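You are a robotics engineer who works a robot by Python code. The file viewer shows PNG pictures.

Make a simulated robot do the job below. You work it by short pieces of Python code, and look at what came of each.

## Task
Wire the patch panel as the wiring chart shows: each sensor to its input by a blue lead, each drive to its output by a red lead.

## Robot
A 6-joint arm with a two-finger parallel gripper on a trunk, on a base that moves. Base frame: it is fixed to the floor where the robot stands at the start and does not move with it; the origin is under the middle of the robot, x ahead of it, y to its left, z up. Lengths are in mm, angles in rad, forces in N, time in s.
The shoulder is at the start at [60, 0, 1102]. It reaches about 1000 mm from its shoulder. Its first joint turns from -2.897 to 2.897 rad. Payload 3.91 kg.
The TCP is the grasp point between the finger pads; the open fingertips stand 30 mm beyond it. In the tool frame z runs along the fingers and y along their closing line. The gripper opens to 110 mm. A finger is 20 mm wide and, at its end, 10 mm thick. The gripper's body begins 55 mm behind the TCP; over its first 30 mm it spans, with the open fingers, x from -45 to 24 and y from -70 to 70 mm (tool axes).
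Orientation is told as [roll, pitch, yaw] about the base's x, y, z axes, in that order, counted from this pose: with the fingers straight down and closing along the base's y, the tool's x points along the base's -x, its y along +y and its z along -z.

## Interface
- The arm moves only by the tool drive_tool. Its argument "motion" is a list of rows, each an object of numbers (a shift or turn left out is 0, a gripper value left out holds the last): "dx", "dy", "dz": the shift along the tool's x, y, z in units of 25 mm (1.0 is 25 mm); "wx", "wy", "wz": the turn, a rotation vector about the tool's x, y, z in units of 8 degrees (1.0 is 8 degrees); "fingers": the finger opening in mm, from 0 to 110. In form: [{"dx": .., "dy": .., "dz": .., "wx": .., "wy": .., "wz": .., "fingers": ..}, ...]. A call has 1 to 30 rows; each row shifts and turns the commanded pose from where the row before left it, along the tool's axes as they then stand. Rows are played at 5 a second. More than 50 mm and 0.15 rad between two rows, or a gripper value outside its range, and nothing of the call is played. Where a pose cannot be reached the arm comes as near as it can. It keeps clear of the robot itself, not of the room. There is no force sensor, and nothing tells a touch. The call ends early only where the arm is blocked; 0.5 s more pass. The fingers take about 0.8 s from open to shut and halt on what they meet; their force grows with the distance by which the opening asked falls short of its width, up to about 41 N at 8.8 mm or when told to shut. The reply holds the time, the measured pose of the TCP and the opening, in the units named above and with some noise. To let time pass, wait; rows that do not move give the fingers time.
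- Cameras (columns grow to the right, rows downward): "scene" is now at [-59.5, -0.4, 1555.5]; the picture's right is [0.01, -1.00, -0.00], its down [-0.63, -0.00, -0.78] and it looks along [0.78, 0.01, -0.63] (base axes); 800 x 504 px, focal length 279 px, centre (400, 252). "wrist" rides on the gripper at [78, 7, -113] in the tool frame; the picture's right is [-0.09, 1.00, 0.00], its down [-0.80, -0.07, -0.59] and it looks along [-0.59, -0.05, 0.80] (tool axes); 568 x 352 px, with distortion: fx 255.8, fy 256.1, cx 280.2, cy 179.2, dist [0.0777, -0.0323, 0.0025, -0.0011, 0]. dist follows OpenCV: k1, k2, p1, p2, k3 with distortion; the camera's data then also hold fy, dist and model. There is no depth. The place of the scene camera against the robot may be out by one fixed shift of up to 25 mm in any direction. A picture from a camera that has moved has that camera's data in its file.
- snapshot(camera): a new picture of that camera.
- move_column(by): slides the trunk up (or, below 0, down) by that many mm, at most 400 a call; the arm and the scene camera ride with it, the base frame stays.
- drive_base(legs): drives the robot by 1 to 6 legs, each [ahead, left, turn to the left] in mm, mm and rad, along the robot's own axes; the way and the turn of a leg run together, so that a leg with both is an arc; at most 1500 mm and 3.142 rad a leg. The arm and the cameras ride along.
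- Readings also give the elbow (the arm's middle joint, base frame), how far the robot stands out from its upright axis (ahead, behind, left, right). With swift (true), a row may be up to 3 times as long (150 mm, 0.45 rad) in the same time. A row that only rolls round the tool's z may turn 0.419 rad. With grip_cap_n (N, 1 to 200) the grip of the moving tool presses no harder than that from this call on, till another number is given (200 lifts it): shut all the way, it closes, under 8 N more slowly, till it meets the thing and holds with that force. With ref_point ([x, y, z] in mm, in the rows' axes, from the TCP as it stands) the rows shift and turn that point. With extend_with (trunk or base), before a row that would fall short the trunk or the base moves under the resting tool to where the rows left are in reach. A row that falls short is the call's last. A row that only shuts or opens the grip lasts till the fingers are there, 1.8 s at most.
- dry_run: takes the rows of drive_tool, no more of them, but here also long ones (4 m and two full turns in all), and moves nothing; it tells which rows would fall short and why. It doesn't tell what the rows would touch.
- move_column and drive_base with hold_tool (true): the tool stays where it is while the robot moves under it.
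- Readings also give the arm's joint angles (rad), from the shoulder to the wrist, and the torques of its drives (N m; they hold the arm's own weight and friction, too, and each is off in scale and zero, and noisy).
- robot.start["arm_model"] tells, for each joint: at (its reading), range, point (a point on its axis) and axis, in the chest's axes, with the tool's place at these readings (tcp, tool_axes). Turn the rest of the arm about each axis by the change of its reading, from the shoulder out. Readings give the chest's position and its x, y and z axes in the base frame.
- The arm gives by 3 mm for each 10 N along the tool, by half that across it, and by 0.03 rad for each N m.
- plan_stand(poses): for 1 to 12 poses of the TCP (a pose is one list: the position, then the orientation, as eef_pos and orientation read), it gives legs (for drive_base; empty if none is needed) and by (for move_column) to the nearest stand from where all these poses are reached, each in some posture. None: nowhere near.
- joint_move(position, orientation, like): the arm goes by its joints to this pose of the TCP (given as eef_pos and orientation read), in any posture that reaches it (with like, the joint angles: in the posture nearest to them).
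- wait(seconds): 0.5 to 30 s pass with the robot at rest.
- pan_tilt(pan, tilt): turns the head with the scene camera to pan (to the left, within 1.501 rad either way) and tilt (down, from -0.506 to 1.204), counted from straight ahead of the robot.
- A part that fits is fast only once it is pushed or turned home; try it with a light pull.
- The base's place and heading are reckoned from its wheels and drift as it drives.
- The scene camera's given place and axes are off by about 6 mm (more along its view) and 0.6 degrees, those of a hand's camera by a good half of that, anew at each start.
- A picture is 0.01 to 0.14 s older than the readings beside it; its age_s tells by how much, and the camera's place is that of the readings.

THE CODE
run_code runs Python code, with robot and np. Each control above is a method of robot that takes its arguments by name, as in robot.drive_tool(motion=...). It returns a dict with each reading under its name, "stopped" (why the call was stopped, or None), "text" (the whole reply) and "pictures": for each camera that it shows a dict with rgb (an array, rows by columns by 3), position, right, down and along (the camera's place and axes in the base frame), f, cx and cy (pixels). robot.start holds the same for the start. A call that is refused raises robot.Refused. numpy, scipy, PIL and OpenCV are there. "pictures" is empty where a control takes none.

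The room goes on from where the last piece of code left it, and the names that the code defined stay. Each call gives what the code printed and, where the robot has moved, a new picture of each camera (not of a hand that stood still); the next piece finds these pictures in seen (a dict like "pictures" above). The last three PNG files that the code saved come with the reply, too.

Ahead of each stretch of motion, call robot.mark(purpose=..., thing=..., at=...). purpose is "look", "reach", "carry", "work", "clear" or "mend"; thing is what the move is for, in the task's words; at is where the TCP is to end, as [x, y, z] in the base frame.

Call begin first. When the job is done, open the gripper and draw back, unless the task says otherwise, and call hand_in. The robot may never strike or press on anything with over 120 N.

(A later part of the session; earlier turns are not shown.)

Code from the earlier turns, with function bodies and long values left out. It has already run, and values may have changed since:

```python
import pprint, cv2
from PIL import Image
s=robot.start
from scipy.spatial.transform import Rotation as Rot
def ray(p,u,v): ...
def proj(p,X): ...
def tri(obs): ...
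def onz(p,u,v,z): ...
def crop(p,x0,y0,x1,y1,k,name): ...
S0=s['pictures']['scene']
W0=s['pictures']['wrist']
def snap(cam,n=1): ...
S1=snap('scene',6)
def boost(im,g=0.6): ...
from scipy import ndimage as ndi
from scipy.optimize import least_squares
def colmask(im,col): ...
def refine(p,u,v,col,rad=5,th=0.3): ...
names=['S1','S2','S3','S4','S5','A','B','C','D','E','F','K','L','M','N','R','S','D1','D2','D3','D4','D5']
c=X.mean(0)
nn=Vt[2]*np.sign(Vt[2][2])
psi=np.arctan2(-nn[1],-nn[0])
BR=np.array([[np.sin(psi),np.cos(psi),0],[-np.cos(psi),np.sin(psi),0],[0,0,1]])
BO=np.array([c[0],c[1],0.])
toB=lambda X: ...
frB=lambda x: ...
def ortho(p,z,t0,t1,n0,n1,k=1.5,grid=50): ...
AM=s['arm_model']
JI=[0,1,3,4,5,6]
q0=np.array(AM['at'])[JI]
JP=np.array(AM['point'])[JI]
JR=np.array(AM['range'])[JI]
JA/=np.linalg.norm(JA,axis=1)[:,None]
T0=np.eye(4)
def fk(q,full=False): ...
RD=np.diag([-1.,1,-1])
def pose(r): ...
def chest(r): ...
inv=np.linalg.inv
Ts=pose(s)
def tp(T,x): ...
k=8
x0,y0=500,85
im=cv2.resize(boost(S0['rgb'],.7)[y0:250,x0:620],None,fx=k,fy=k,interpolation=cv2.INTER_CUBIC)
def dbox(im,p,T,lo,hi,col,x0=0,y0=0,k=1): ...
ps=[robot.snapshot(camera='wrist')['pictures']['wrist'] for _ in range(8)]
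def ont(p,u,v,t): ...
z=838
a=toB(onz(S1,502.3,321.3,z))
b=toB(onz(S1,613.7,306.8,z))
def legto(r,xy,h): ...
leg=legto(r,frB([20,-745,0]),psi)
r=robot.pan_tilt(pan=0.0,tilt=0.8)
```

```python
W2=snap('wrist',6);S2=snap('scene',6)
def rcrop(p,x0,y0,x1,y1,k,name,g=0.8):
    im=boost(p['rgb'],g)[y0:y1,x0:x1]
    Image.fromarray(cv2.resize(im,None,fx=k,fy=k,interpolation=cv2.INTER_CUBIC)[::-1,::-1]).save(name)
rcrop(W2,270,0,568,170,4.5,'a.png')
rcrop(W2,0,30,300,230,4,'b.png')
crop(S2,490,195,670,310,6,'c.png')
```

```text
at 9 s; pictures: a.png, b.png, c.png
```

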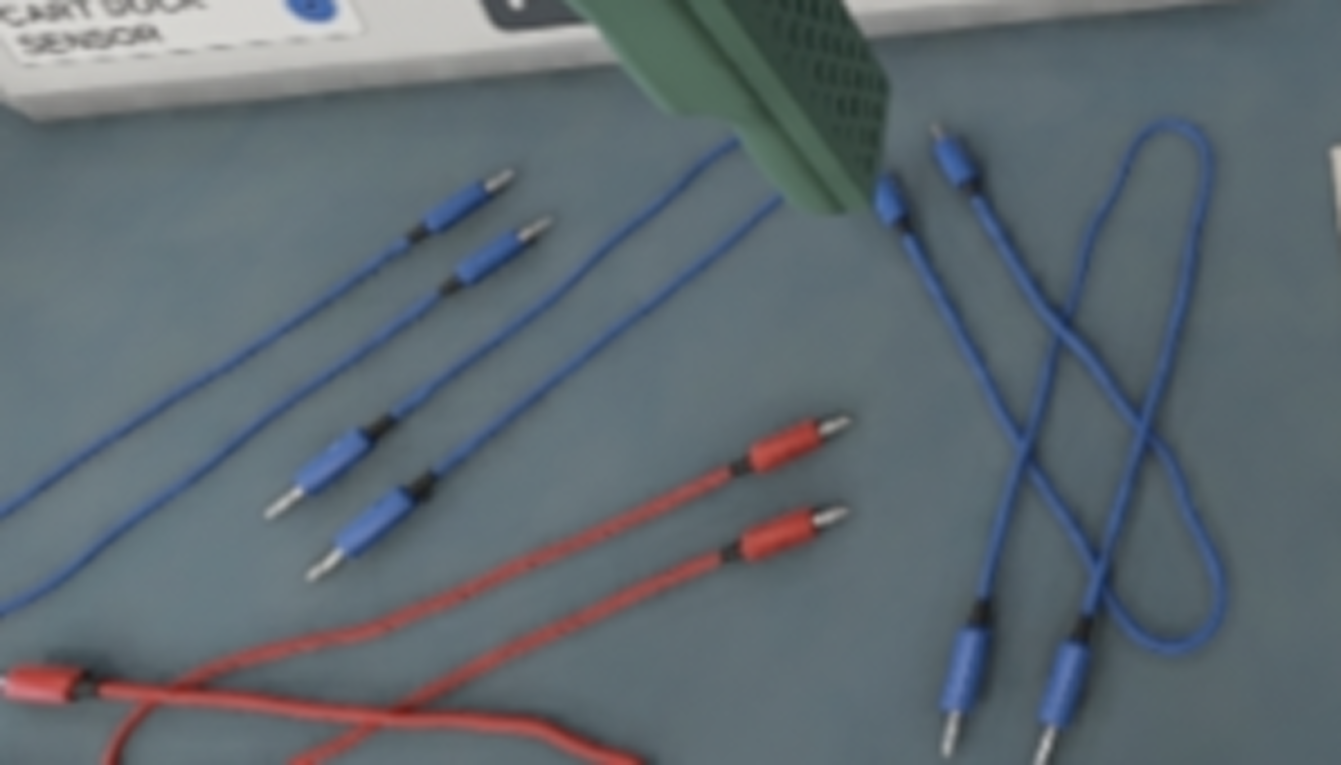

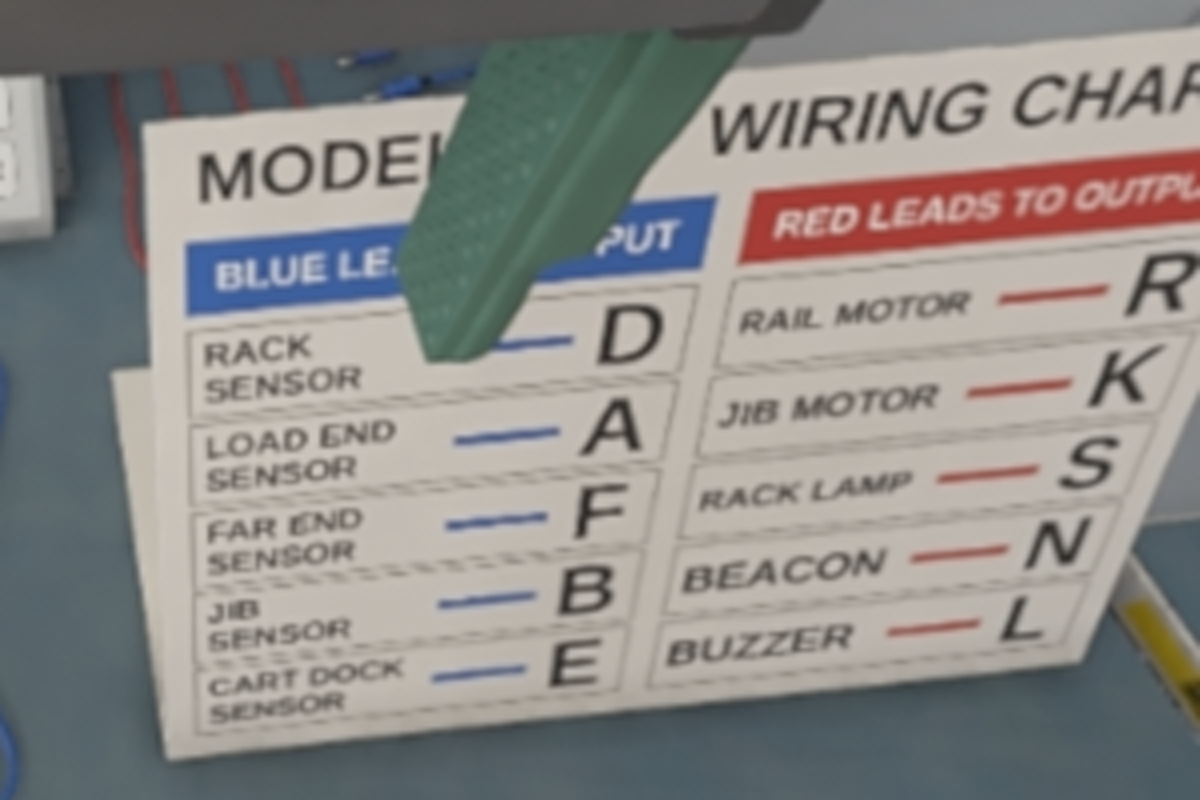

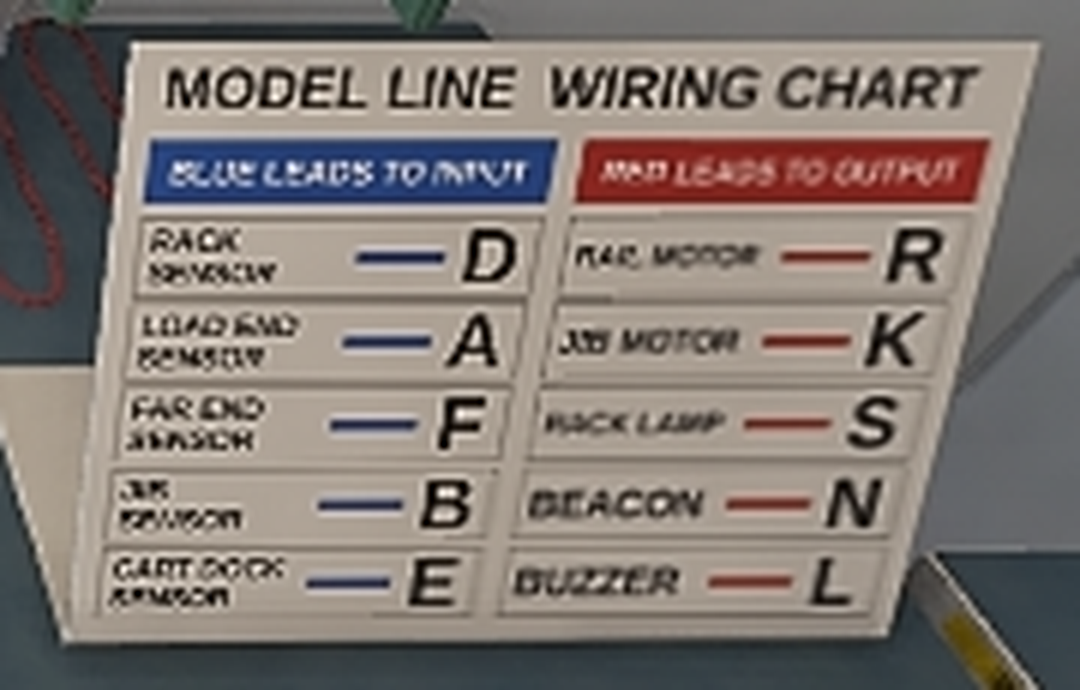

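```python
from scipy.spatial.transform import Slerp
rv=lambda R:Rot.from_matrix(R).as_rotvec()
Rv=lambda v:Rot.from_rotvec(v).as_matrix()
def mk(R,p):
    T=np.eye(4);T[:3,:3]=R;T[:3,3]=p;return T
def ik(T,q,it=30):
    q=np.array(q,float)
    for _ in range(it):
        F,ax,pt=fk(q,True)
        e=np.r_[T[:3,3]-F[:3,3],300*rv(T[:3,:3]@F[:3,:3].T)]
        if np.abs(e).max()<.05:break
        J=np.r_[np.cross(ax,F[:3,3]-pt).T,300*ax.T]
        dq=np.linalg.solve(J.T@J+25*np.eye(6),J.T@e);q+=dq*min(1,.4/np.abs(dq).max())
    return q,np.abs(e).max()
ALPHA=np.radians(60);ZG=28.
def Rgrasp(a,rad,al=None):
    """tool axes for a plug along a (to the pin), hand on side rad"""
    al=ALPHA if al is None else al
    a=np.array(a,float)/np.linalg.norm(a);rad=np.array(rad,float);rad=rad-a*(rad@a);rad/=np.linalg.norm(rad)
    z=np.cos(al)*a-np.sin(al)*rad;x=-np.sin(al)*a-np.cos(al)*rad
    return np.c_[x,np.cross(z,x),z]
def Tpick(pB,ang,al=None,roll=0):
    a=BR@[np.cos(ang),np.sin(ang),0];R=Rgrasp(a,Rv(a*roll)@[0,0,1],al)
    return mk(R,frB(pB)-R@[0,0,ZG])
SL=np.radians(65)
PN=BR@[0,-np.sin(SL),np.cos(SL)];PT=BR@[1,0,0];PU=np.cross(PN,PT);PC=frB([0,0,975])
G={}
for i in range(5): G['S%d'%(i+1)]=(-148.5,86-43*i);G['D%d'%(i+1)]=(148.5,86-43*i)
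for i in range(6): G['ABCDEF'[i]]=(-27,87.5-35*i);G['KLMNRS'[i]]=(27,87.5-35*i)
sock=lambda n:PC+PT*G[n][0]+PU*G[n][1]
def Tins(n,d,phi=0,al=None):
    R=Rgrasp(-PN,PU*np.cos(phi)+PT*np.sin(phi),al);return mk(R,sock(n)+PN*d-R@[0,0,ZG])
def qnow(): return np.array(r['joint angles'])[JI]
def interp(A,B,n):
    w=rv(A[:3,:3].T@B[:3,:3]);return [mk(A[:3,:3]@Rv(w*i/n),A[:3,3]+(B[:3,3]-A[:3,3])*i/n) for i in range(1,n+1)]
for dz in (0,-100,-200):
    C=chest(r);C[2,3]+=dz;print(dz)
    qs,_=ik(inv(C)@Tins('C',120),qnow())
    for nm,T in [('S5',Tins('S5',15)),('S1',Tins('S1',15)),('K',Tins('K',15,.35)),('D1',Tins('D1',15)),('D3',Tins('D3',15,1.0)),('B1',Tpick([-63,-150,855],.75)),('B2',Tpick([-98,-243,855],-2.35)),('B3',Tpick([105,-155,855],2.0)),('B4',Tpick([160,-350,855],-1.75)),('R1',Tpick([80,-263,855],.25)),('R2',Tpick([-180,-315,855],2.95)),('near',Tpick([0,-330,855],1.57))]:
        q=qs
        for M in interp(Tins('C',120),T,12): q,e=ik(inv(C)@M,q)
        print(nm,q,round(e,2))
```

```text
0
S5 [-0.394  1.045  1.065 -0.039  0.951  0.394] 0.0
S1 [-0.356  1.041  0.593 -0.029  1.425  0.338] 0.0
K [-0.001  0.978  0.682  0.309  1.382  0.1  ] 0.0
D1 [ 0.07   1.014  0.64   0.008  1.401 -0.092] 0.0
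D3 [ 0.373  1.116  0.766  0.895  1.418 -0.12 ] 0.0
B1 [-0.43   0.98   1.751 -1.183  0.534  2.31 ] 0.02
B2 [-0.203  1.001  1.398  0.475  1.11  -2.474] 0.0
B3 [ 0.202  0.904  1.594  0.983  0.373 -1.534] 0.01
B4 [ 0.185  0.96   1.633 -0.015  1.073 -3.158] 0.02
R1 [-0.204  0.905  2.03  -1.289  0.546  2.738] 0.01
R2 [-0.338  0.837  1.825  1.173  0.493 -2.124] 0.01
near [-0.371  0.868  2.258  0.36  -0.51  -0.01 ] 0.0
-100
S5 [-0.394  0.913  1.009 -0.035  1.138  0.386] 0.0
S1 [-0.356  1.017  0.363 -0.029  1.679  0.331] 0.01
K [-0.002  0.93   0.497  0.304  1.604  0.171] 0.0
D1 [ 0.07   0.981  0.425  0.008  1.648 -0.09 ] 0.0
D3 [0.372 0.995 0.714 0.882 1.527 0.016] 0.0
B1 [-0.466  0.773  1.722 -0.871  0.673  1.97 ] 0.01
B2 [-0.205  0.811  1.399  0.443  1.279 -2.383] 0.0
B3 [ 0.168  0.685  1.625  0.671  0.485 -1.165] 0.02
B4 [ 0.185  0.749  1.629 -0.014  1.287 -3.161] 0.01
R1 [-0.262  0.652  1.998 -0.89   0.699  2.318] 0.0
R2 [-0.389  0.565  1.852  0.846  0.602 -1.694] 0.0
near [ 0.157  0.453  2.27  -3.421  0.133  3.266] 14.8
-200
S5 [-0.394  0.822  0.883 -0.033  1.356  0.379] 0.0
S1 [-0.356  1.335 -0.588 -0.037  2.309  0.31 ] 5.95
K [-0.001  0.973  0.138  0.322  1.905  0.269] 0.01
D1 [ 0.07   1.121 -0.139  0.009  2.072 -0.086] 0.0
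D3 [0.373 0.914 0.586 0.885 1.659 0.177] 0.0
B1 [-0.484  0.6    1.63  -0.676  0.873  1.719] 0.0
B2 [-0.206  0.654  1.335  0.425  1.479 -2.288] 0.0
B3 [ 0.152  0.501  1.582  0.474  0.67  -0.92 ] 0.01
B4 [ 0.185  0.573  1.56  -0.013  1.532 -3.164] 0.01
R1 [-0.288  0.437  1.896 -0.669  0.937  2.029] 0.0
R2 [-0.417  0.337  1.801  0.621  0.797 -1.379] 0.0
near [-0.336  0.118  2.3   -0.622  0.27   0.88 ] 0.0
at 9 s; pictures: none, as the robot has not moved
```

```python
ZT=850.
def boxpts(lo,hi,st=12):
    g=[np.linspace(lo[i],hi[i],max(2,int((hi[i]-lo[i])/st)+1)) for i in range(3)]
    return np.stack(np.meshgrid(*g),-1).reshape(-1,3)
ang_=np.linspace(0,2*np.pi,16,endpoint=False)
BODY=np.r_[boxpts((-45,-70,-85),(24,70,-55),7),boxpts((-45,-62,-125),(35,62,-85),10),
   np.array([[48*np.cos(a),48*np.sin(a),z] for a in ang_ for z in range(-250,-120,15)])]
CAMB=np.r_[boxpts((62,-12,-135),(100,26,-97),9),boxpts((30,-8,-140),(70,22,-115),10)]
def fingpts(g):
    g=g/2;A=np.r_[boxpts((-10,g,5),(10,g+10,30),5),boxpts((-10,g,-55),(10,g+17,5),6)]
    return np.r_[A,A*[1,-1,1]]
plugged={}
def sd_env(X):
    B=toB(X);t,n,z=B.T;o={}
    o['table']=np.max([z-ZT,-420-n,-335-t,t-770],0)
    o['panel']=np.max([(X-PC)@PN,np.abs(t)-305,z-(ZT+268),-62-n],0)
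    cn=np.array([0,-.884,.467]);dd=(B-[0,-338,ZT])@cn
    o['chart']=np.max([dd,-dd-6,320-t,t-740,z-(ZT+268)],0)
    o['wall']=195-n
    o['cab']=np.maximum(t+385,z-1000)
    d=np.full(len(X),999.)
    for nm in plugged:
        Y=X-sock(nm);h=np.clip(Y@PN,0,42);d=np.minimum(d,np.linalg.norm(Y-h[:,None]*PN,axis=1)-6)
    o['plugs']=d
    return o
def armpts(q,C):
    F,ax,pt=fk(q,True);el=pt[2];w5=pt[4]-ax[4]*((pt[4]-pt[3])@ax[4])
    L=[pt[1]+(el-pt[1])*f for f in np.linspace(0,1,8)]+[el+(w5-el)*f for f in np.linspace(0,1,8)]+[pt[4]]
    return tp(C,L)
def clear(T,g,q=None,C=None):
    o={}
    for nm,Pn in(('fing',fingpts(g)),('body',BODY),('cam',CAMB)):
        for k_,v in sd_env(tp(T,Pn)).items(): o[nm+'-'+k_]=v.min()
    if q is not None:
        for k_,v in sd_env(armpts(q,C)).items(): o['arm-'+k_]=v.min()-65
    return o
def dense(keys,blend=60):
    """keys: poses, or (pose, blend)"""
    K=[k_[0] if isinstance(k_,tuple) else k_ for k_ in keys];Bl=[k_[1] if isinstance(k_,tuple) else blend for k_ in keys]
    def mix(A,B,f): return mk(A[:3,:3]@Rv(rv(A[:3,:3].T@B[:3,:3])*f),A[:3,3]+(B[:3,3]-A[:3,3])*f)
    ln=lambda A,B:max(np.linalg.norm(A[:3,3]-B[:3,3]),200*np.linalg.norm(rv(A[:3,:3].T@B[:3,:3])),1e-6)
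    out=[K[0]]
    for i in range(1,len(K)):
        if i<len(K)-1:
            a=mix(K[i],K[i-1],min(.5,Bl[i]/ln(K[i],K[i-1])));b=mix(K[i],K[i+1],min(.5,Bl[i]/ln(K[i],K[i+1])))
            out+=interp(out[-1],a,int(ln(out[-1],a)/5)+1)
            out+=[mix(mix(a,K[i],f),mix(K[i],b,f),f) for f in np.linspace(0,1,13)[1:]]
        else: out+=interp(out[-1],K[i],int(ln(out[-1],K[i])/5)+1)
    return out,mix
def plan(keys,v=40,w=.135,blend=60,ramp=2.0,start=None):
    D,mix=dense([Tc if start is None else start]+list(keys),blend)
    ds=[max(np.linalg.norm(A[:3,3]-B[:3,3])/v,np.linalg.norm(rv(A[:3,:3].T@B[:3,:3]))/w,1e-9) for A,B in zip(D,D[1:])]
    S=np.r_[0,np.cumsum(ds)];n=max(1,int(np.ceil(S[-1]+min(ramp,S[-1]*1.5))))
    while True:
        sp=np.minimum(1,np.minimum(np.arange(n)+1,n-np.arange(n))/(ramp+1))
        if S[-1]/sp.sum()*sp.max()<=1.001:break
        n+=1
    st=np.cumsum(sp)/sp.sum()*S[-1];out=[]
    for x in st:
        i=min(np.searchsorted(S,x-1e-9),len(S)-1);i=max(i,1);out.append(mix(D[i-1],D[i],np.clip((x-S[i-1])/(S[i]-S[i-1]),0,1)))
    return out
def check(Ps,g,show=True,q=None,C=None):
    C=chest(r) if C is None else C;q=qnow() if q is None else q;Q=[q];worst={};E=0
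    for T in Ps:
        q,e=ik(inv(C)@T,q);Q.append(q);E=max(E,e)
        for k_,v in clear(T,g,q,C).items(): worst[k_]=min(worst.get(k_,999),v)
    Q=np.array(Q);lim=np.minimum(Q-JR[:,0],JR[:,1]-Q).min(0);dq=np.abs(np.diff(Q,axis=0)).max()
    low={k_:round(float(v),1) for k_,v in worst.items() if v<25}
    if show: print('rows',len(Ps),'ikerr %.1f'%E,'limit margin %.2f (j%d)'%(lim.min(),lim.argmin()),'min|j5| %.2f'%np.abs(Q[:,4]).min(),'dq %.2f'%dq,'qend',Q[-1].round(2),low)
    return dict(ok=E<1 and lim.min()>0.01 and dq<.6,low=low,Q=Q)
grip=110.
def play(Ps,g=None,**kw):
    global r,Tc,grip
    rows=[];A=Tc
    for i,B in enumerate(Ps):
        d=A[:3,:3].T@(B[:3,3]-A[:3,3])/25;w=rv(A[:3,:3].T@B[:3,:3])/np.radians(8)
        row=dict(zip(('dx','dy','dz','wx','wy','wz'),map(float,np.r_[d,w])))
        if g is not None:
            gi=g[min(i,len(g)-1)] if isinstance(g,(list,tuple)) else g
            if gi is not None: row['fingers']=float(gi);grip=float(gi)
        rows.append(row);A=B
    for i in range(0,len(rows),30):
        r=robot.drive_tool(motion=rows[i:i+30],**kw);Tc=Ps[min(i+30,len(rows))-1]
        if r['stopped']: print('STOPPED',r['stopped'],r['text']);Tc=pose(r);return False
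    return True
def status():
    M=pose(r);print('t',r['clock'],'tcpB',toB(M[:3,3]).round(1),'err',((M[:3,3]-Tc[:3,3])@BR).round(1),'rot',rv(Tc[:3,:3].T@M[:3,:3]).round(3),'gap',r['finger_gap'],'tq',r['joint torques'],'trunk',r['trunk travel left (down, up)'])
def go(keys,g=None,purpose=None,thing=None,minc=0,force=False,kw={},**pk):
    Ps=plan(keys,**pk);gg=g if isinstance(g,(int,float)) else (r['finger_gap'] if g is None else max(x for x in g if x is not None))
    ck=check(Ps,max(gg,12))
    if not force and (not ck['ok'] or any(v<minc for v in ck['low'].values())): raise RuntimeError('path refused')
    if purpose: robot.mark(purpose=purpose,thing=thing,at=[float(x) for x in Ps[-1][:3,3]])
    ok=play(Ps,g,**kw);status()
    if not ok: raise RuntimeError('stopped')
Tc=pose(r)
VIEWS=[]
def view(n=4):
    p=snap('wrist',n);p['T']=pose(r);p['Tc']=Tc.copy();p['gap']=r['finger_gap'];p['q']=qnow();p['C']=chest(r);VIEWS.append(p);return p
W2['T']=pose(r);W2['Tc']=Tc.copy();W2['gap']=110.2;W2['q']=qnow();W2['C']=chest(r);VIEWS.append(W2)
def up(T,d): return mk(T[:3,:3],T[:3,3]+[0,0,d])
H=up(Tpick([-87,-128,857],.72),90)
mid=interp(Tc,H,10)[5];print(toB(mid[:3,3]))
check(plan([H]),40)
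go([mid],g=34,purpose='reach',thing='blue lead')
V1=view()
rcrop(V1,0,0,568,230,2.4,'a.png')
```

```text
[  60.171 -213.854 1086.989]
rows 16 ikerr 0.0 limit margin 0.46 (j4) min|j5| 0.68 dq 0.22 qend [-0.5   0.84  1.61 -0.81  0.73  1.95] {}
rows 10 ikerr 0.0 limit margin 0.46 (j4) min|j5| 0.76 dq 0.21 qend [-0.17  0.44  1.75 -0.34  0.76  0.89] {}
t 11.8 tcpB [  61.  -216.4 1087.9] err [ 0.8 -2.5  0.9] rot [ 0.001 -0.003  0.003] gap 34.1 tq [0.49, -14.8, -0.71, -6.77, -0.69, -0.05, -0.17] trunk [-517.0, 23.0]
at 12 s; pictures: scene, wrist, a.png
```

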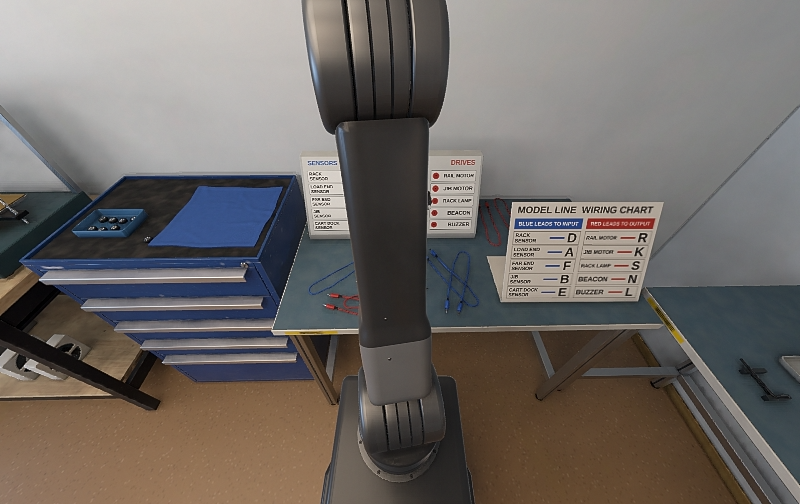

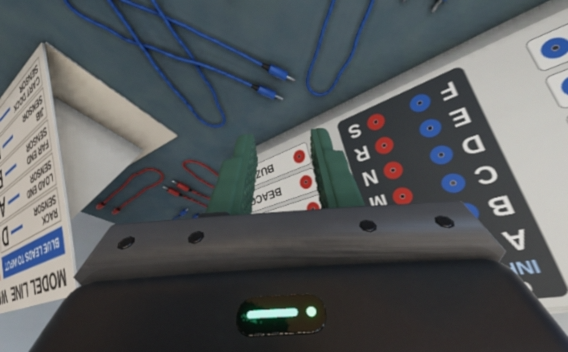

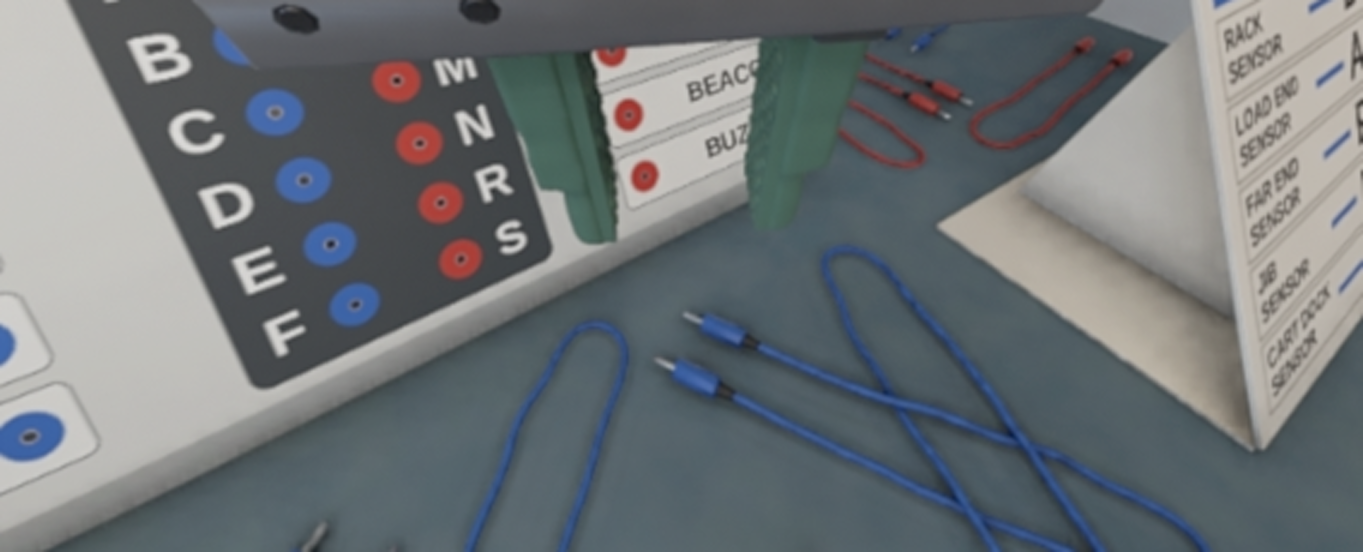

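```python
go([H],purpose='reach',thing='blue lead')
V2=view()
rcrop(V2,0,0,568,230,2.4,'a.png')
```

```text
rows 8 ikerr 0.0 limit margin 0.89 (j2) min|j5| 0.67 dq 0.20 qend [-0.49  0.84  1.61 -0.81  0.73  1.96] {}
t 13.8 tcpB [ -98.2 -138.6  970.4] err [-0.7 -1.3 -0.8] rot [-0.002 -0.003 -0.005] gap 34.1 tq [0.66, -21.95, -0.48, -4.96, -0.61, 0.25, -0.13] trunk [-517.0, 23.0]
at 14 s; pictures: scene, wrist, a.png
```

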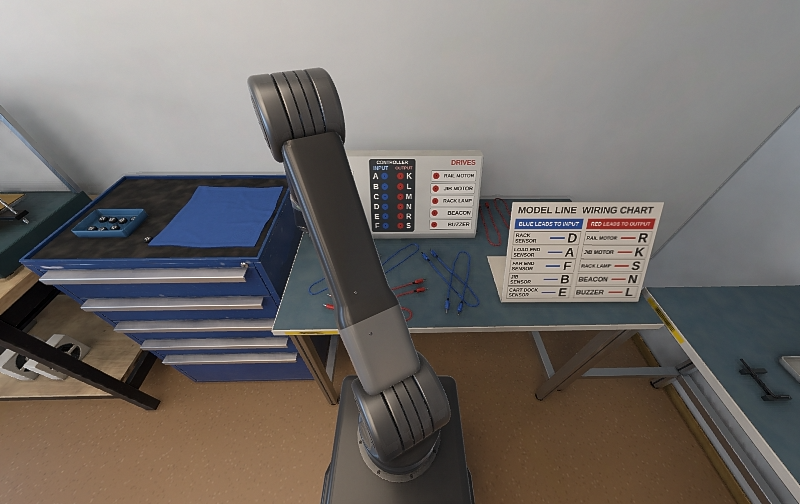

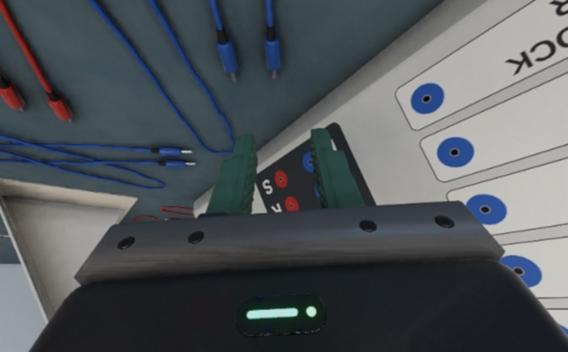

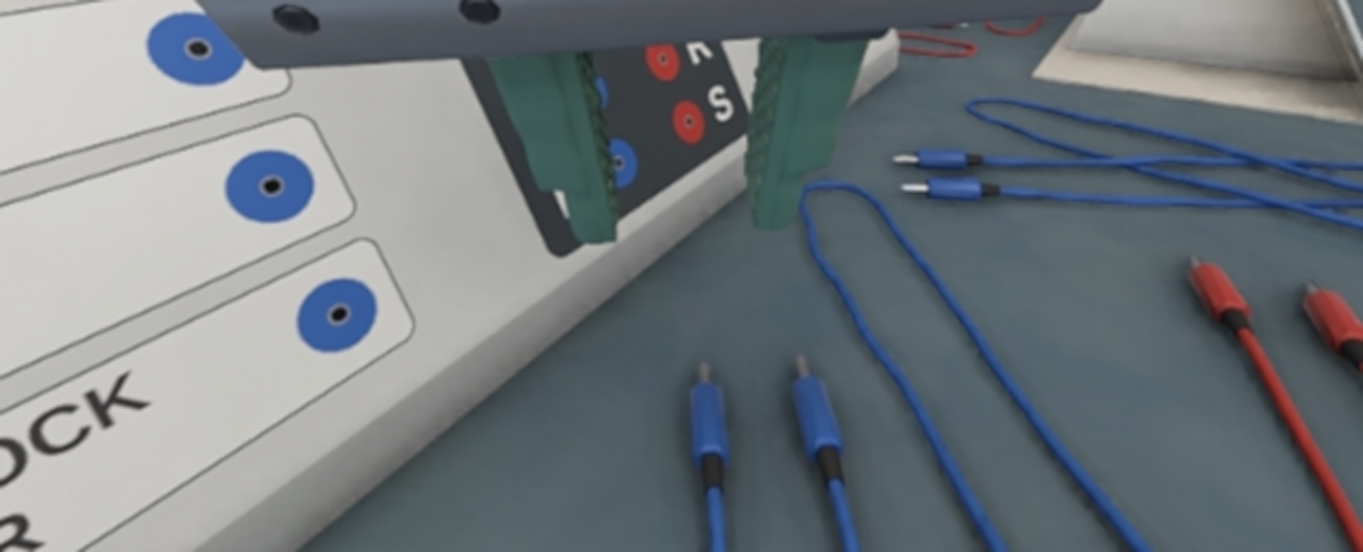

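```python
def camT(p): return mk(Rot.from_matrix(np.c_[p['right'],p['down'],p['along']]).as_matrix(),p['position'])
HE0=np.mean([inv(v['T'])@camT(v) for v in VIEWS],0);HE0[:3,:3]=Rot.from_matrix(HE0[:3,:3]).as_matrix();print(HE0)
for v in VIEWS: print((inv(v['T'])@camT(v))[:3,3])
KM=np.array([[255.8,0,280.2],[0,256.1,179.2],[0,0,1]]);DI=np.array(W0['dist'],float)
def cam(Tw,rgb=None):
    return dict(position=Tw[:3,3],right=Tw[:3,0],down=Tw[:3,1],along=Tw[:3,2],f=255.8,fy=256.1,cx=280.2,cy=179.2,dist=DI,rgb=rgb)
def pj(Tw,X):
    c_=(np.atleast_2d(X)-Tw[:3,3])@Tw[:3,:3];x=c_[:,0]/c_[:,2];y=c_[:,1]/c_[:,2];r2=x*x+y*y
    k1,k2,p1,p2,k3=DI;f=1+k1*r2+k2*r2*r2
    return np.c_[255.8*(x*f+2*p1*x*y+p2*(r2+2*x*x))+280.2,256.1*(y*f+p1*(r2+2*y*y)+2*p2*x*y)+179.2]
def samp(img,uv): return ndi.map_coordinates(img,[uv[...,1],uv[...,0]],order=1,mode='nearest')
def chroma(im,col):
    f=im.astype(float);return f[...,2]-f[...,0] if col=='b' else f[...,0]-(f[...,1]+f[...,2])/2
def planept(Tw,uv,X0,N):
    o,d=ray(cam(Tw),*uv);return o+d*((X0-o)@N)/(d@N)
def disc(rgb,Tw,X0,col,R0=None,span=4.,it=3):
    """edge fit of a socket's disc in the panel plane; gives centre pixel, radius, count, rms"""
    m=chroma(rgb,col);an=np.linspace(0,2*np.pi,48,endpoint=False);X=X0.copy();R=R0 or 11.
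    for k_ in range(it):
        sp=span if k_==0 else 3.;rr=np.arange(R-sp,R+sp+.01,.1)
        Dv=np.cos(an)[:,None]*PT+np.sin(an)[:,None]*PU
        uv=pj(Tw,(X+Dv[:,None]*rr[None,:,None]).reshape(-1,3)).reshape(len(an),len(rr),2)
        val=samp(m,uv);E=[]
        hi=np.percentile(val[:,:8].mean(1),75)
        for i in range(len(an)):
            a,b=val[i,:8].max(),val[i,-8:].min()
            if a<.7*hi or a-b<.55*hi or hi<25 or uv[i].min()<1 or uv[i,:,0].max()>566: continue
            j=np.where((val[i,:-1]>=(a+b)/2)&(val[i,1:]<(a+b)/2))[0]
            if len(j)==1: E.append(np.array([np.cos(an[i]),np.sin(an[i])])*rr[j[0]])
        if len(E)<14: return None
        E=np.array(E)
        f=lambda x:np.linalg.norm(E-x[:2],axis=1)-(R0 or x[2])
        sol=least_squares(f,[0,0,R],loss='cauchy',f_scale=.25);X=X+PT*sol.x[0]+PU*sol.x[1];R=R0 or sol.x[2]
    res=f(sol.x);return dict(uv=pj(Tw,X)[0],X=X,R=R,n=int((np.abs(res)<.5).sum()),rms=np.sqrt(np.mean(np.minimum(res**2,.25))))
colof=lambda n:'b' if names.index(n)<11 else 'r'
seeds=[{'D5':(356,183),'D4':(360,199),'S5':(498,169),'S4':(508,187),'S3':(519,206),'S2':(531,227),'S1':(544,250)},
 {'D5':(299,156),'D4':(306,182),'S':(376,122),'R':(384,145),'N':(393,170),'M':(402,196),'F':(420,103),'E':(430,128),'D':(441,155),'C':(453,183),'S5':(555,48)},
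 {'S5':(427,99),'S4':(455,152),'S3':(485,210),'S2':(520,272),'S':(281,179),'R':(292,205)}]
for v,sd in zip(VIEWS,seeds):
    v['obs']={};Tw=v['T']@HE0
    for n,uv in sd.items():
        d=disc(v['rgb'],Tw,planept(Tw,uv,PC,PN),colof(n))
        if d: v['obs'][n]=d['uv'];print(n,d['uv'],round(d['R'],2),d['n'],round(d['rms'],2),(d['X']-sock(n))@np.c_[PT,PU])
        else: print(n,None)
```

```text
[[  -0.088   -0.801   -0.592   78.361]
 [   0.996   -0.07    -0.053    6.087]
 [   0.001   -0.595    0.804 -112.383]
 [   0.       0.       0.       1.   ]]
[  78.204    5.645 -113.211]
[  77.995    6.019 -112.081]
[  78.886    6.596 -111.858]
D5 [355.452 181.985] 10.18 48 0.09 [7.39  4.784]
D4 [359.393 198.96 ] 10.22 48 0.08 [6.85  4.404]
S5 [498.251 168.529] 10.13 48 0.09 [2.884 0.495]
S4 [508.136 186.416] 10.23 48 0.12 [2.423 0.949]
S3 [518.938 205.748] 10.27 48 0.1 [1.768 1.306]
S2 [530.57  226.766] 10.29 48 0.09 [1.232 1.665]
S1 [543.039 249.556] 10.31 48 0.07 [0.737 1.834]
D5 [298.745 156.059] 10.13 48 0.05 [9.706 5.523]
D4 [305.458 181.581] 10.23 48 0.05 [9.315 5.873]
S [375.358 121.531] 10.9 48 0.04 [8.161 3.298]
R [383.634 144.994] 11.01 48 0.04 [7.858 3.445]
N [392.5   169.808] 11.0 48 0.05 [7.582 3.801]
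M [401.981 195.771] 10.85 42 0.2 [7.25  3.838]
F [419.482 102.573] 10.92 48 0.05 [7.737 2.797]
E [429.701 127.755] 10.98 48 0.05 [7.477 3.006]
D [440.731 154.434] 10.98 48 0.05 [7.21 3.36]
C [452.641 182.613] 10.91 48 0.07 [6.894 3.575]
S5 [554.769  47.552] 10.48 34 0.04 [5.621 2.823]
S5 [426.313  98.357] 10.61 48 0.04 [6.932 5.152]
S4 [454.238 151.88 ] 10.65 48 0.06 [6.575 5.664]
S3 [484.983 209.014] 10.57 37 0.25 [6.141 6.072]
S2 [517.909 270.932] 10.72 29 0.07 [5.953 6.504]
S [280.346 178.698] 10.88 48 0.1 [8.308 5.273]
R [291.193 204.801] 10.92 34 0.18 [7.939 5.353]
at 14 s; pictures: none, as the robot has not moved
```

```python
L=[]
for i in range(5):
    r=robot.wait(seconds=0.5);p=robot.snapshot(camera='wrist')['pictures']['wrist']
    d=disc(p['rgb'],V2['T']@HE0,planept(V2['T']@HE0,(426,98),PC,PN),'b')
    L.append((pose(r),camT(p)))
    print(np.array(r['eef_pos']),r['orientation'],p['position'],(inv(pose(r))@camT(p))[:3,3],d['uv'],r['joint torques'])
print(V2['T'][:3,3],V2['position'],V2['obs']['S5'])
```

```text
[809.3 237.6 970.5] [-0.001, -0.527, 0.037] [ 684.7  239.5 1027.6] [  78.842    6.396 -111.948] [426.011  98.437] [0.25, -21.83, -0.65, -5.1, -0.59, 0.3, -0.12]
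[809.3 237.5 970.5] [-0.001, -0.527, 0.037] [ 684.5  239.6 1028.3] [  78.656    6.602 -112.65 ] [426.022  98.368] [0.26, -21.52, -0.55, -5.3, -0.6, 0.35, -0.14]
[809.3 237.6 970.5] [-0.001, -0.527, 0.037] [ 684.5  239.6 1028.3] [  78.659    6.503 -112.651] [426.033  98.384] [0.34, -21.43, -0.61, -5.25, -0.59, 0.37, -0.13]
[809.3 237.5 970.5] [-0.001, -0.527, 0.037] [ 684.5  239.6 1028.3] [  78.656    6.602 -112.65 ] [426.045  98.389] [0.18, -21.56, -0.72, -5.16, -0.6, 0.35, -0.12]
[809.3 237.5 970.5] [-0.001, -0.527, 0.037] [ 684.5  239.6 1028.3] [  78.656    6.602 -112.65 ] [426.034  98.402] [0.32, -21.41, -0.81, -5.15, -0.6, 0.32, -0.12]
[809.1 237.8 970.4] [ 684.5  239.9 1027.4] [426.313  98.357]
at 16 s; pictures: scene, wrist
```

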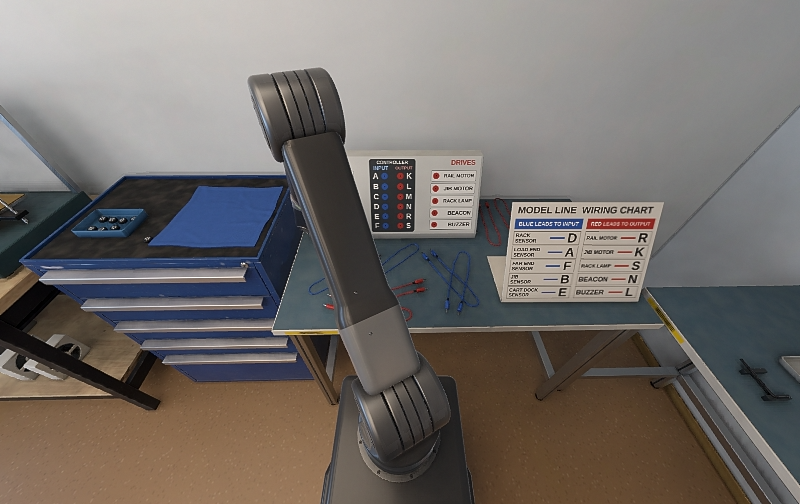

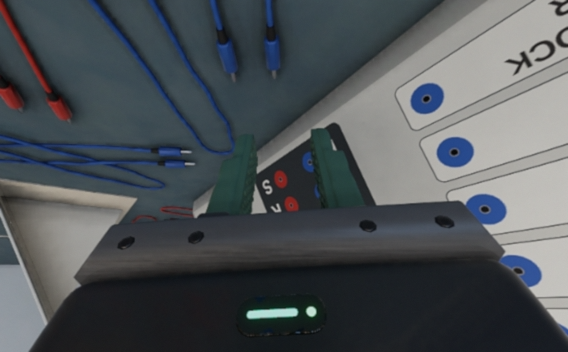

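```python
def d6(x): return mk(Rv(x[3:6]),x[:3])
def vpose(v):
    A=v['T'];B=camT(v)@inv(HE0);return mk(A[:3,:3]@Rv(rv(A[:3,:3].T@B[:3,:3])/2),(A[:3,3]+B[:3,3])/2)
GP=np.array([148.5,27,43,35,0.])
def grid(gp):
    G={}
    for i in range(5): G['S%d'%(i+1)]=(-gp[0],gp[2]*(2-i)+gp[4]);G['D%d'%(i+1)]=(gp[0],gp[2]*(2-i)+gp[4])
    for i in range(6): G['ABCDEF'[i]]=(-gp[1],gp[3]*(2.5-i));G['KLMNRS'[i]]=(gp[1],gp[3]*(2.5-i))
    return G
def paxes(ps,sl):
    t=np.array([np.sin(ps),-np.cos(ps),0]);n=np.array([np.cos(ps),np.sin(ps),0]);N=-n*np.sin(sl)+np.array([0,0,np.cos(sl)]);return t,np.cross(N,t),N
def bundle(Vs,extra=None):
    def f(x):
        t,u,N=paxes(x[3],x[4]);g=grid(x[5:10]);HEx=HE0@d6(x[10:16]);res=[x[10:13]/2.5,x[13:16]/.005]
        for i,v in enumerate(Vs):
            e=x[16+6*i:22+6*i];Tw=vpose(v)@d6(e)@HEx;res+=[e[:3]/.5,e[3:]/.0012]
            ns=list(v['obs']);X=np.array([x[:3]+t*g[n][0]+u*g[n][1] for n in ns])
            res.append((pj(Tw,X)-np.array([v['obs'][n] for n in ns])).ravel()/.12)
        if extra: res.append(extra(HEx))
        return np.concatenate(res)
    x0=np.r_[PC,psi,SL,GP,np.zeros(6+6*len(Vs))]
    sol=least_squares(f,x0,loss='soft_l1',x_scale='jac');sd=np.sqrt(np.diag(inv(sol.jac.T@sol.jac)))
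    x=sol.x;print('panel',toB(x[:3]),np.degrees(x[3:5]),sd[:3],'grid',x[5:10],sd[5:10]);print('HE',x[10:16],sd[10:16],(HE0@d6(x[10:16]))[:3,3],'rms',np.sqrt(np.mean(sol.fun**2)))
    return sol
sol=bundle(VIEWS);print(sol.x[16:].reshape(-1,6));print(sol.fun.round(1))
HE=HE0@d6(sol.x[10:16])
def overlay(rgb,HEx,gap,box,k):
    x0,y0,x1,y1=box;im=cv2.resize(boost(rgb,.6)[y0:y1,x0:x1],None,fx=k,fy=k,interpolation=cv2.INTER_CUBIC)
    for sg in(1,-1):
        lo,hi=sorted([sg*gap/2,sg*(gap/2+10)]);dbox(im,cam(HEx),np.eye(4),(-10,lo,5),(10,hi,30),(255,255,0),x0,y0,k)
    return im
Image.fromarray(np.r_[overlay(V2['rgb'],HE,34.1,(200,115,370,215),8)]).save('a.png')
Image.fromarray(np.c_['1',overlay(W2['rgb'],HE,110.2,(130,115,215,215),8),overlay(W2['rgb'],HE,110.2,(360,115,445,215),8)]).save('b.png')
```

```text
panel [  7.373   0.896 980.944] [50.812 65.258] [1.614 1.837 2.449] grid [149.38   26.991  43.076  34.984   1.391] [0.58  0.117 0.177 0.147 0.162]
HE [-0.188  0.333  0.208 -0.001  0.     0.008] [2.262 2.394 2.438 0.002 0.002 0.003] [  77.988    5.865 -112.414] rms 0.4815261238669191
[[ 0.095 -0.201 -0.01  -0.     0.     0.   ]
 [-0.078  0.631  0.297 -0.    -0.    -0.001]
 [-0.03  -0.237 -0.285  0.    -0.     0.001]]
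[-0.1  0.1  0.1 -0.2  0.1  1.6  0.2 -0.4 -0.  -0.1  0.4  0.4 -0.1 -1.1 -0.1  0.6  0.3  0.2  0.3 -0.3 -0.3 -0.3 -0.4 -0.2  0.2  0.8 -0.2  1.3  0.6
 -0.3 -0.1 -0.9  0.6  0.3  0.4  0.3  0.2 -0.3  0.2  0.3 -0.1 -0.4 -0.1  1.  -0.1 -0.3  0.1  0.1 -0.1 -0.5 -0.5 -0.1 -0.   0.  -0.1 -0.5 -0.6  0.2
 -0.3  0.5  0.9 -0.3  0.2 -0.3 -1.5  0.4  0.1 -0.2 -0.1  0.2 -0.2  0.7]
at 16 s; pictures: a.png, b.png
```

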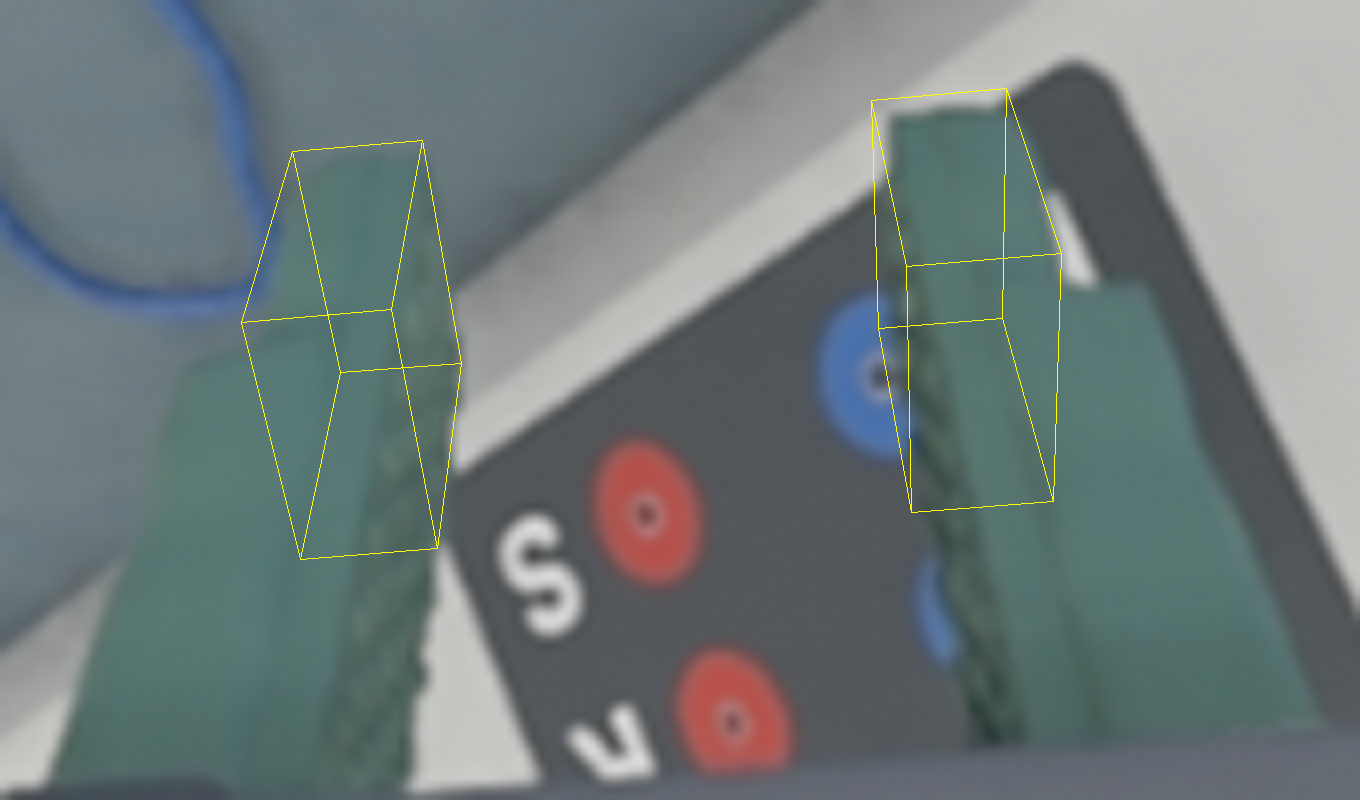

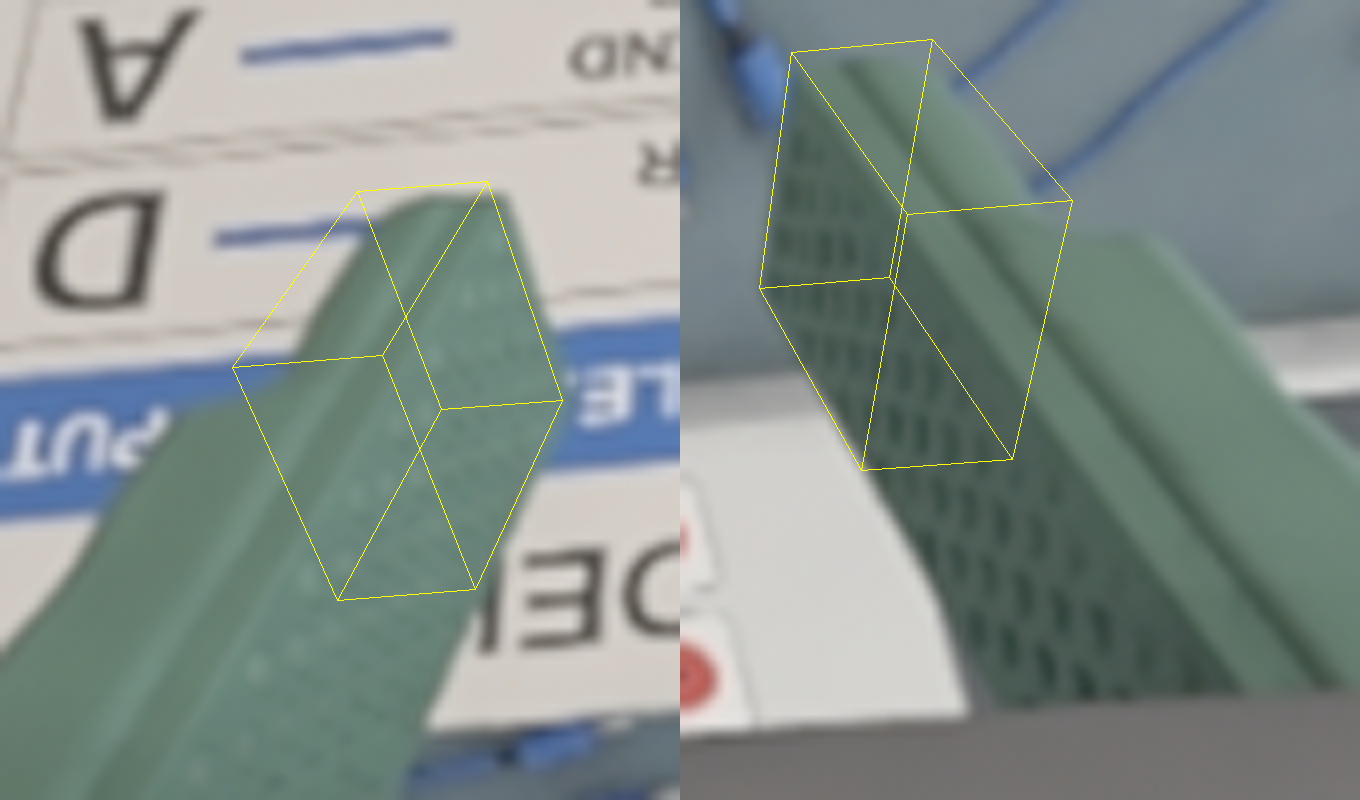

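```python
FT=np.array([[9.3,-17.05,30],[9.3,17.05,30],[9.3,-55.1,30],[9.3,55.1,30]]);FU=np.array([[252.6,134.2],[311.1,129.2],[192.9,139.1],[375.1,123.0]])
fex=lambda H_:((pj(H_,FT)-FU)/.7).ravel()
sol=bundle(VIEWS,fex);print(sol.fun[-8:])
def adopt(sol,Vs):
    global HE,PC,PT,PU,PN,G,GP
    x=sol.x;HE=HE0@d6(x[10:16]);PC=x[:3].copy();PT,PU,PN=paxes(x[3],x[4]);GP=x[5:10].copy();G=grid(GP)
    for i,v in enumerate(Vs): v['Tw']=vpose(v)@d6(x[16+6*i:22+6*i])@HE
adopt(sol,VIEWS)
def zoom(p,x0,y0,x1,y1,k,g=.8): return cv2.resize(boost(p['rgb'],g)[y0:y1,x0:x1],None,fx=k,fy=k,interpolation=cv2.INTER_CUBIC)
Image.fromarray(zoom(V2,205,10,295,95,12)).save('a.png')
Image.fromarray(zoom(V1,235,50,305,110,15)).save('b.png')
Image.fromarray(zoom(V2,140,135,210,180,15)).save('c.png')
```

```text
panel [  7.929   0.176 980.237] [50.851 65.229] [0.763 0.633 0.755] grid [149.477  27.009  43.103  35.007   1.392] [0.252 0.068 0.096 0.08  0.161]
HE [-1.332 -0.189  0.258 -0.001  0.001  0.007] [0.425 0.38  0.833 0.002 0.002 0.002] [  78.477    4.759 -112.065] rms 0.5523206904716629
[ 2.421 -0.234 -1.087 -0.062 -0.476  0.005  0.139  0.277]
at 16 s; pictures: a.png, b.png, c.png
```

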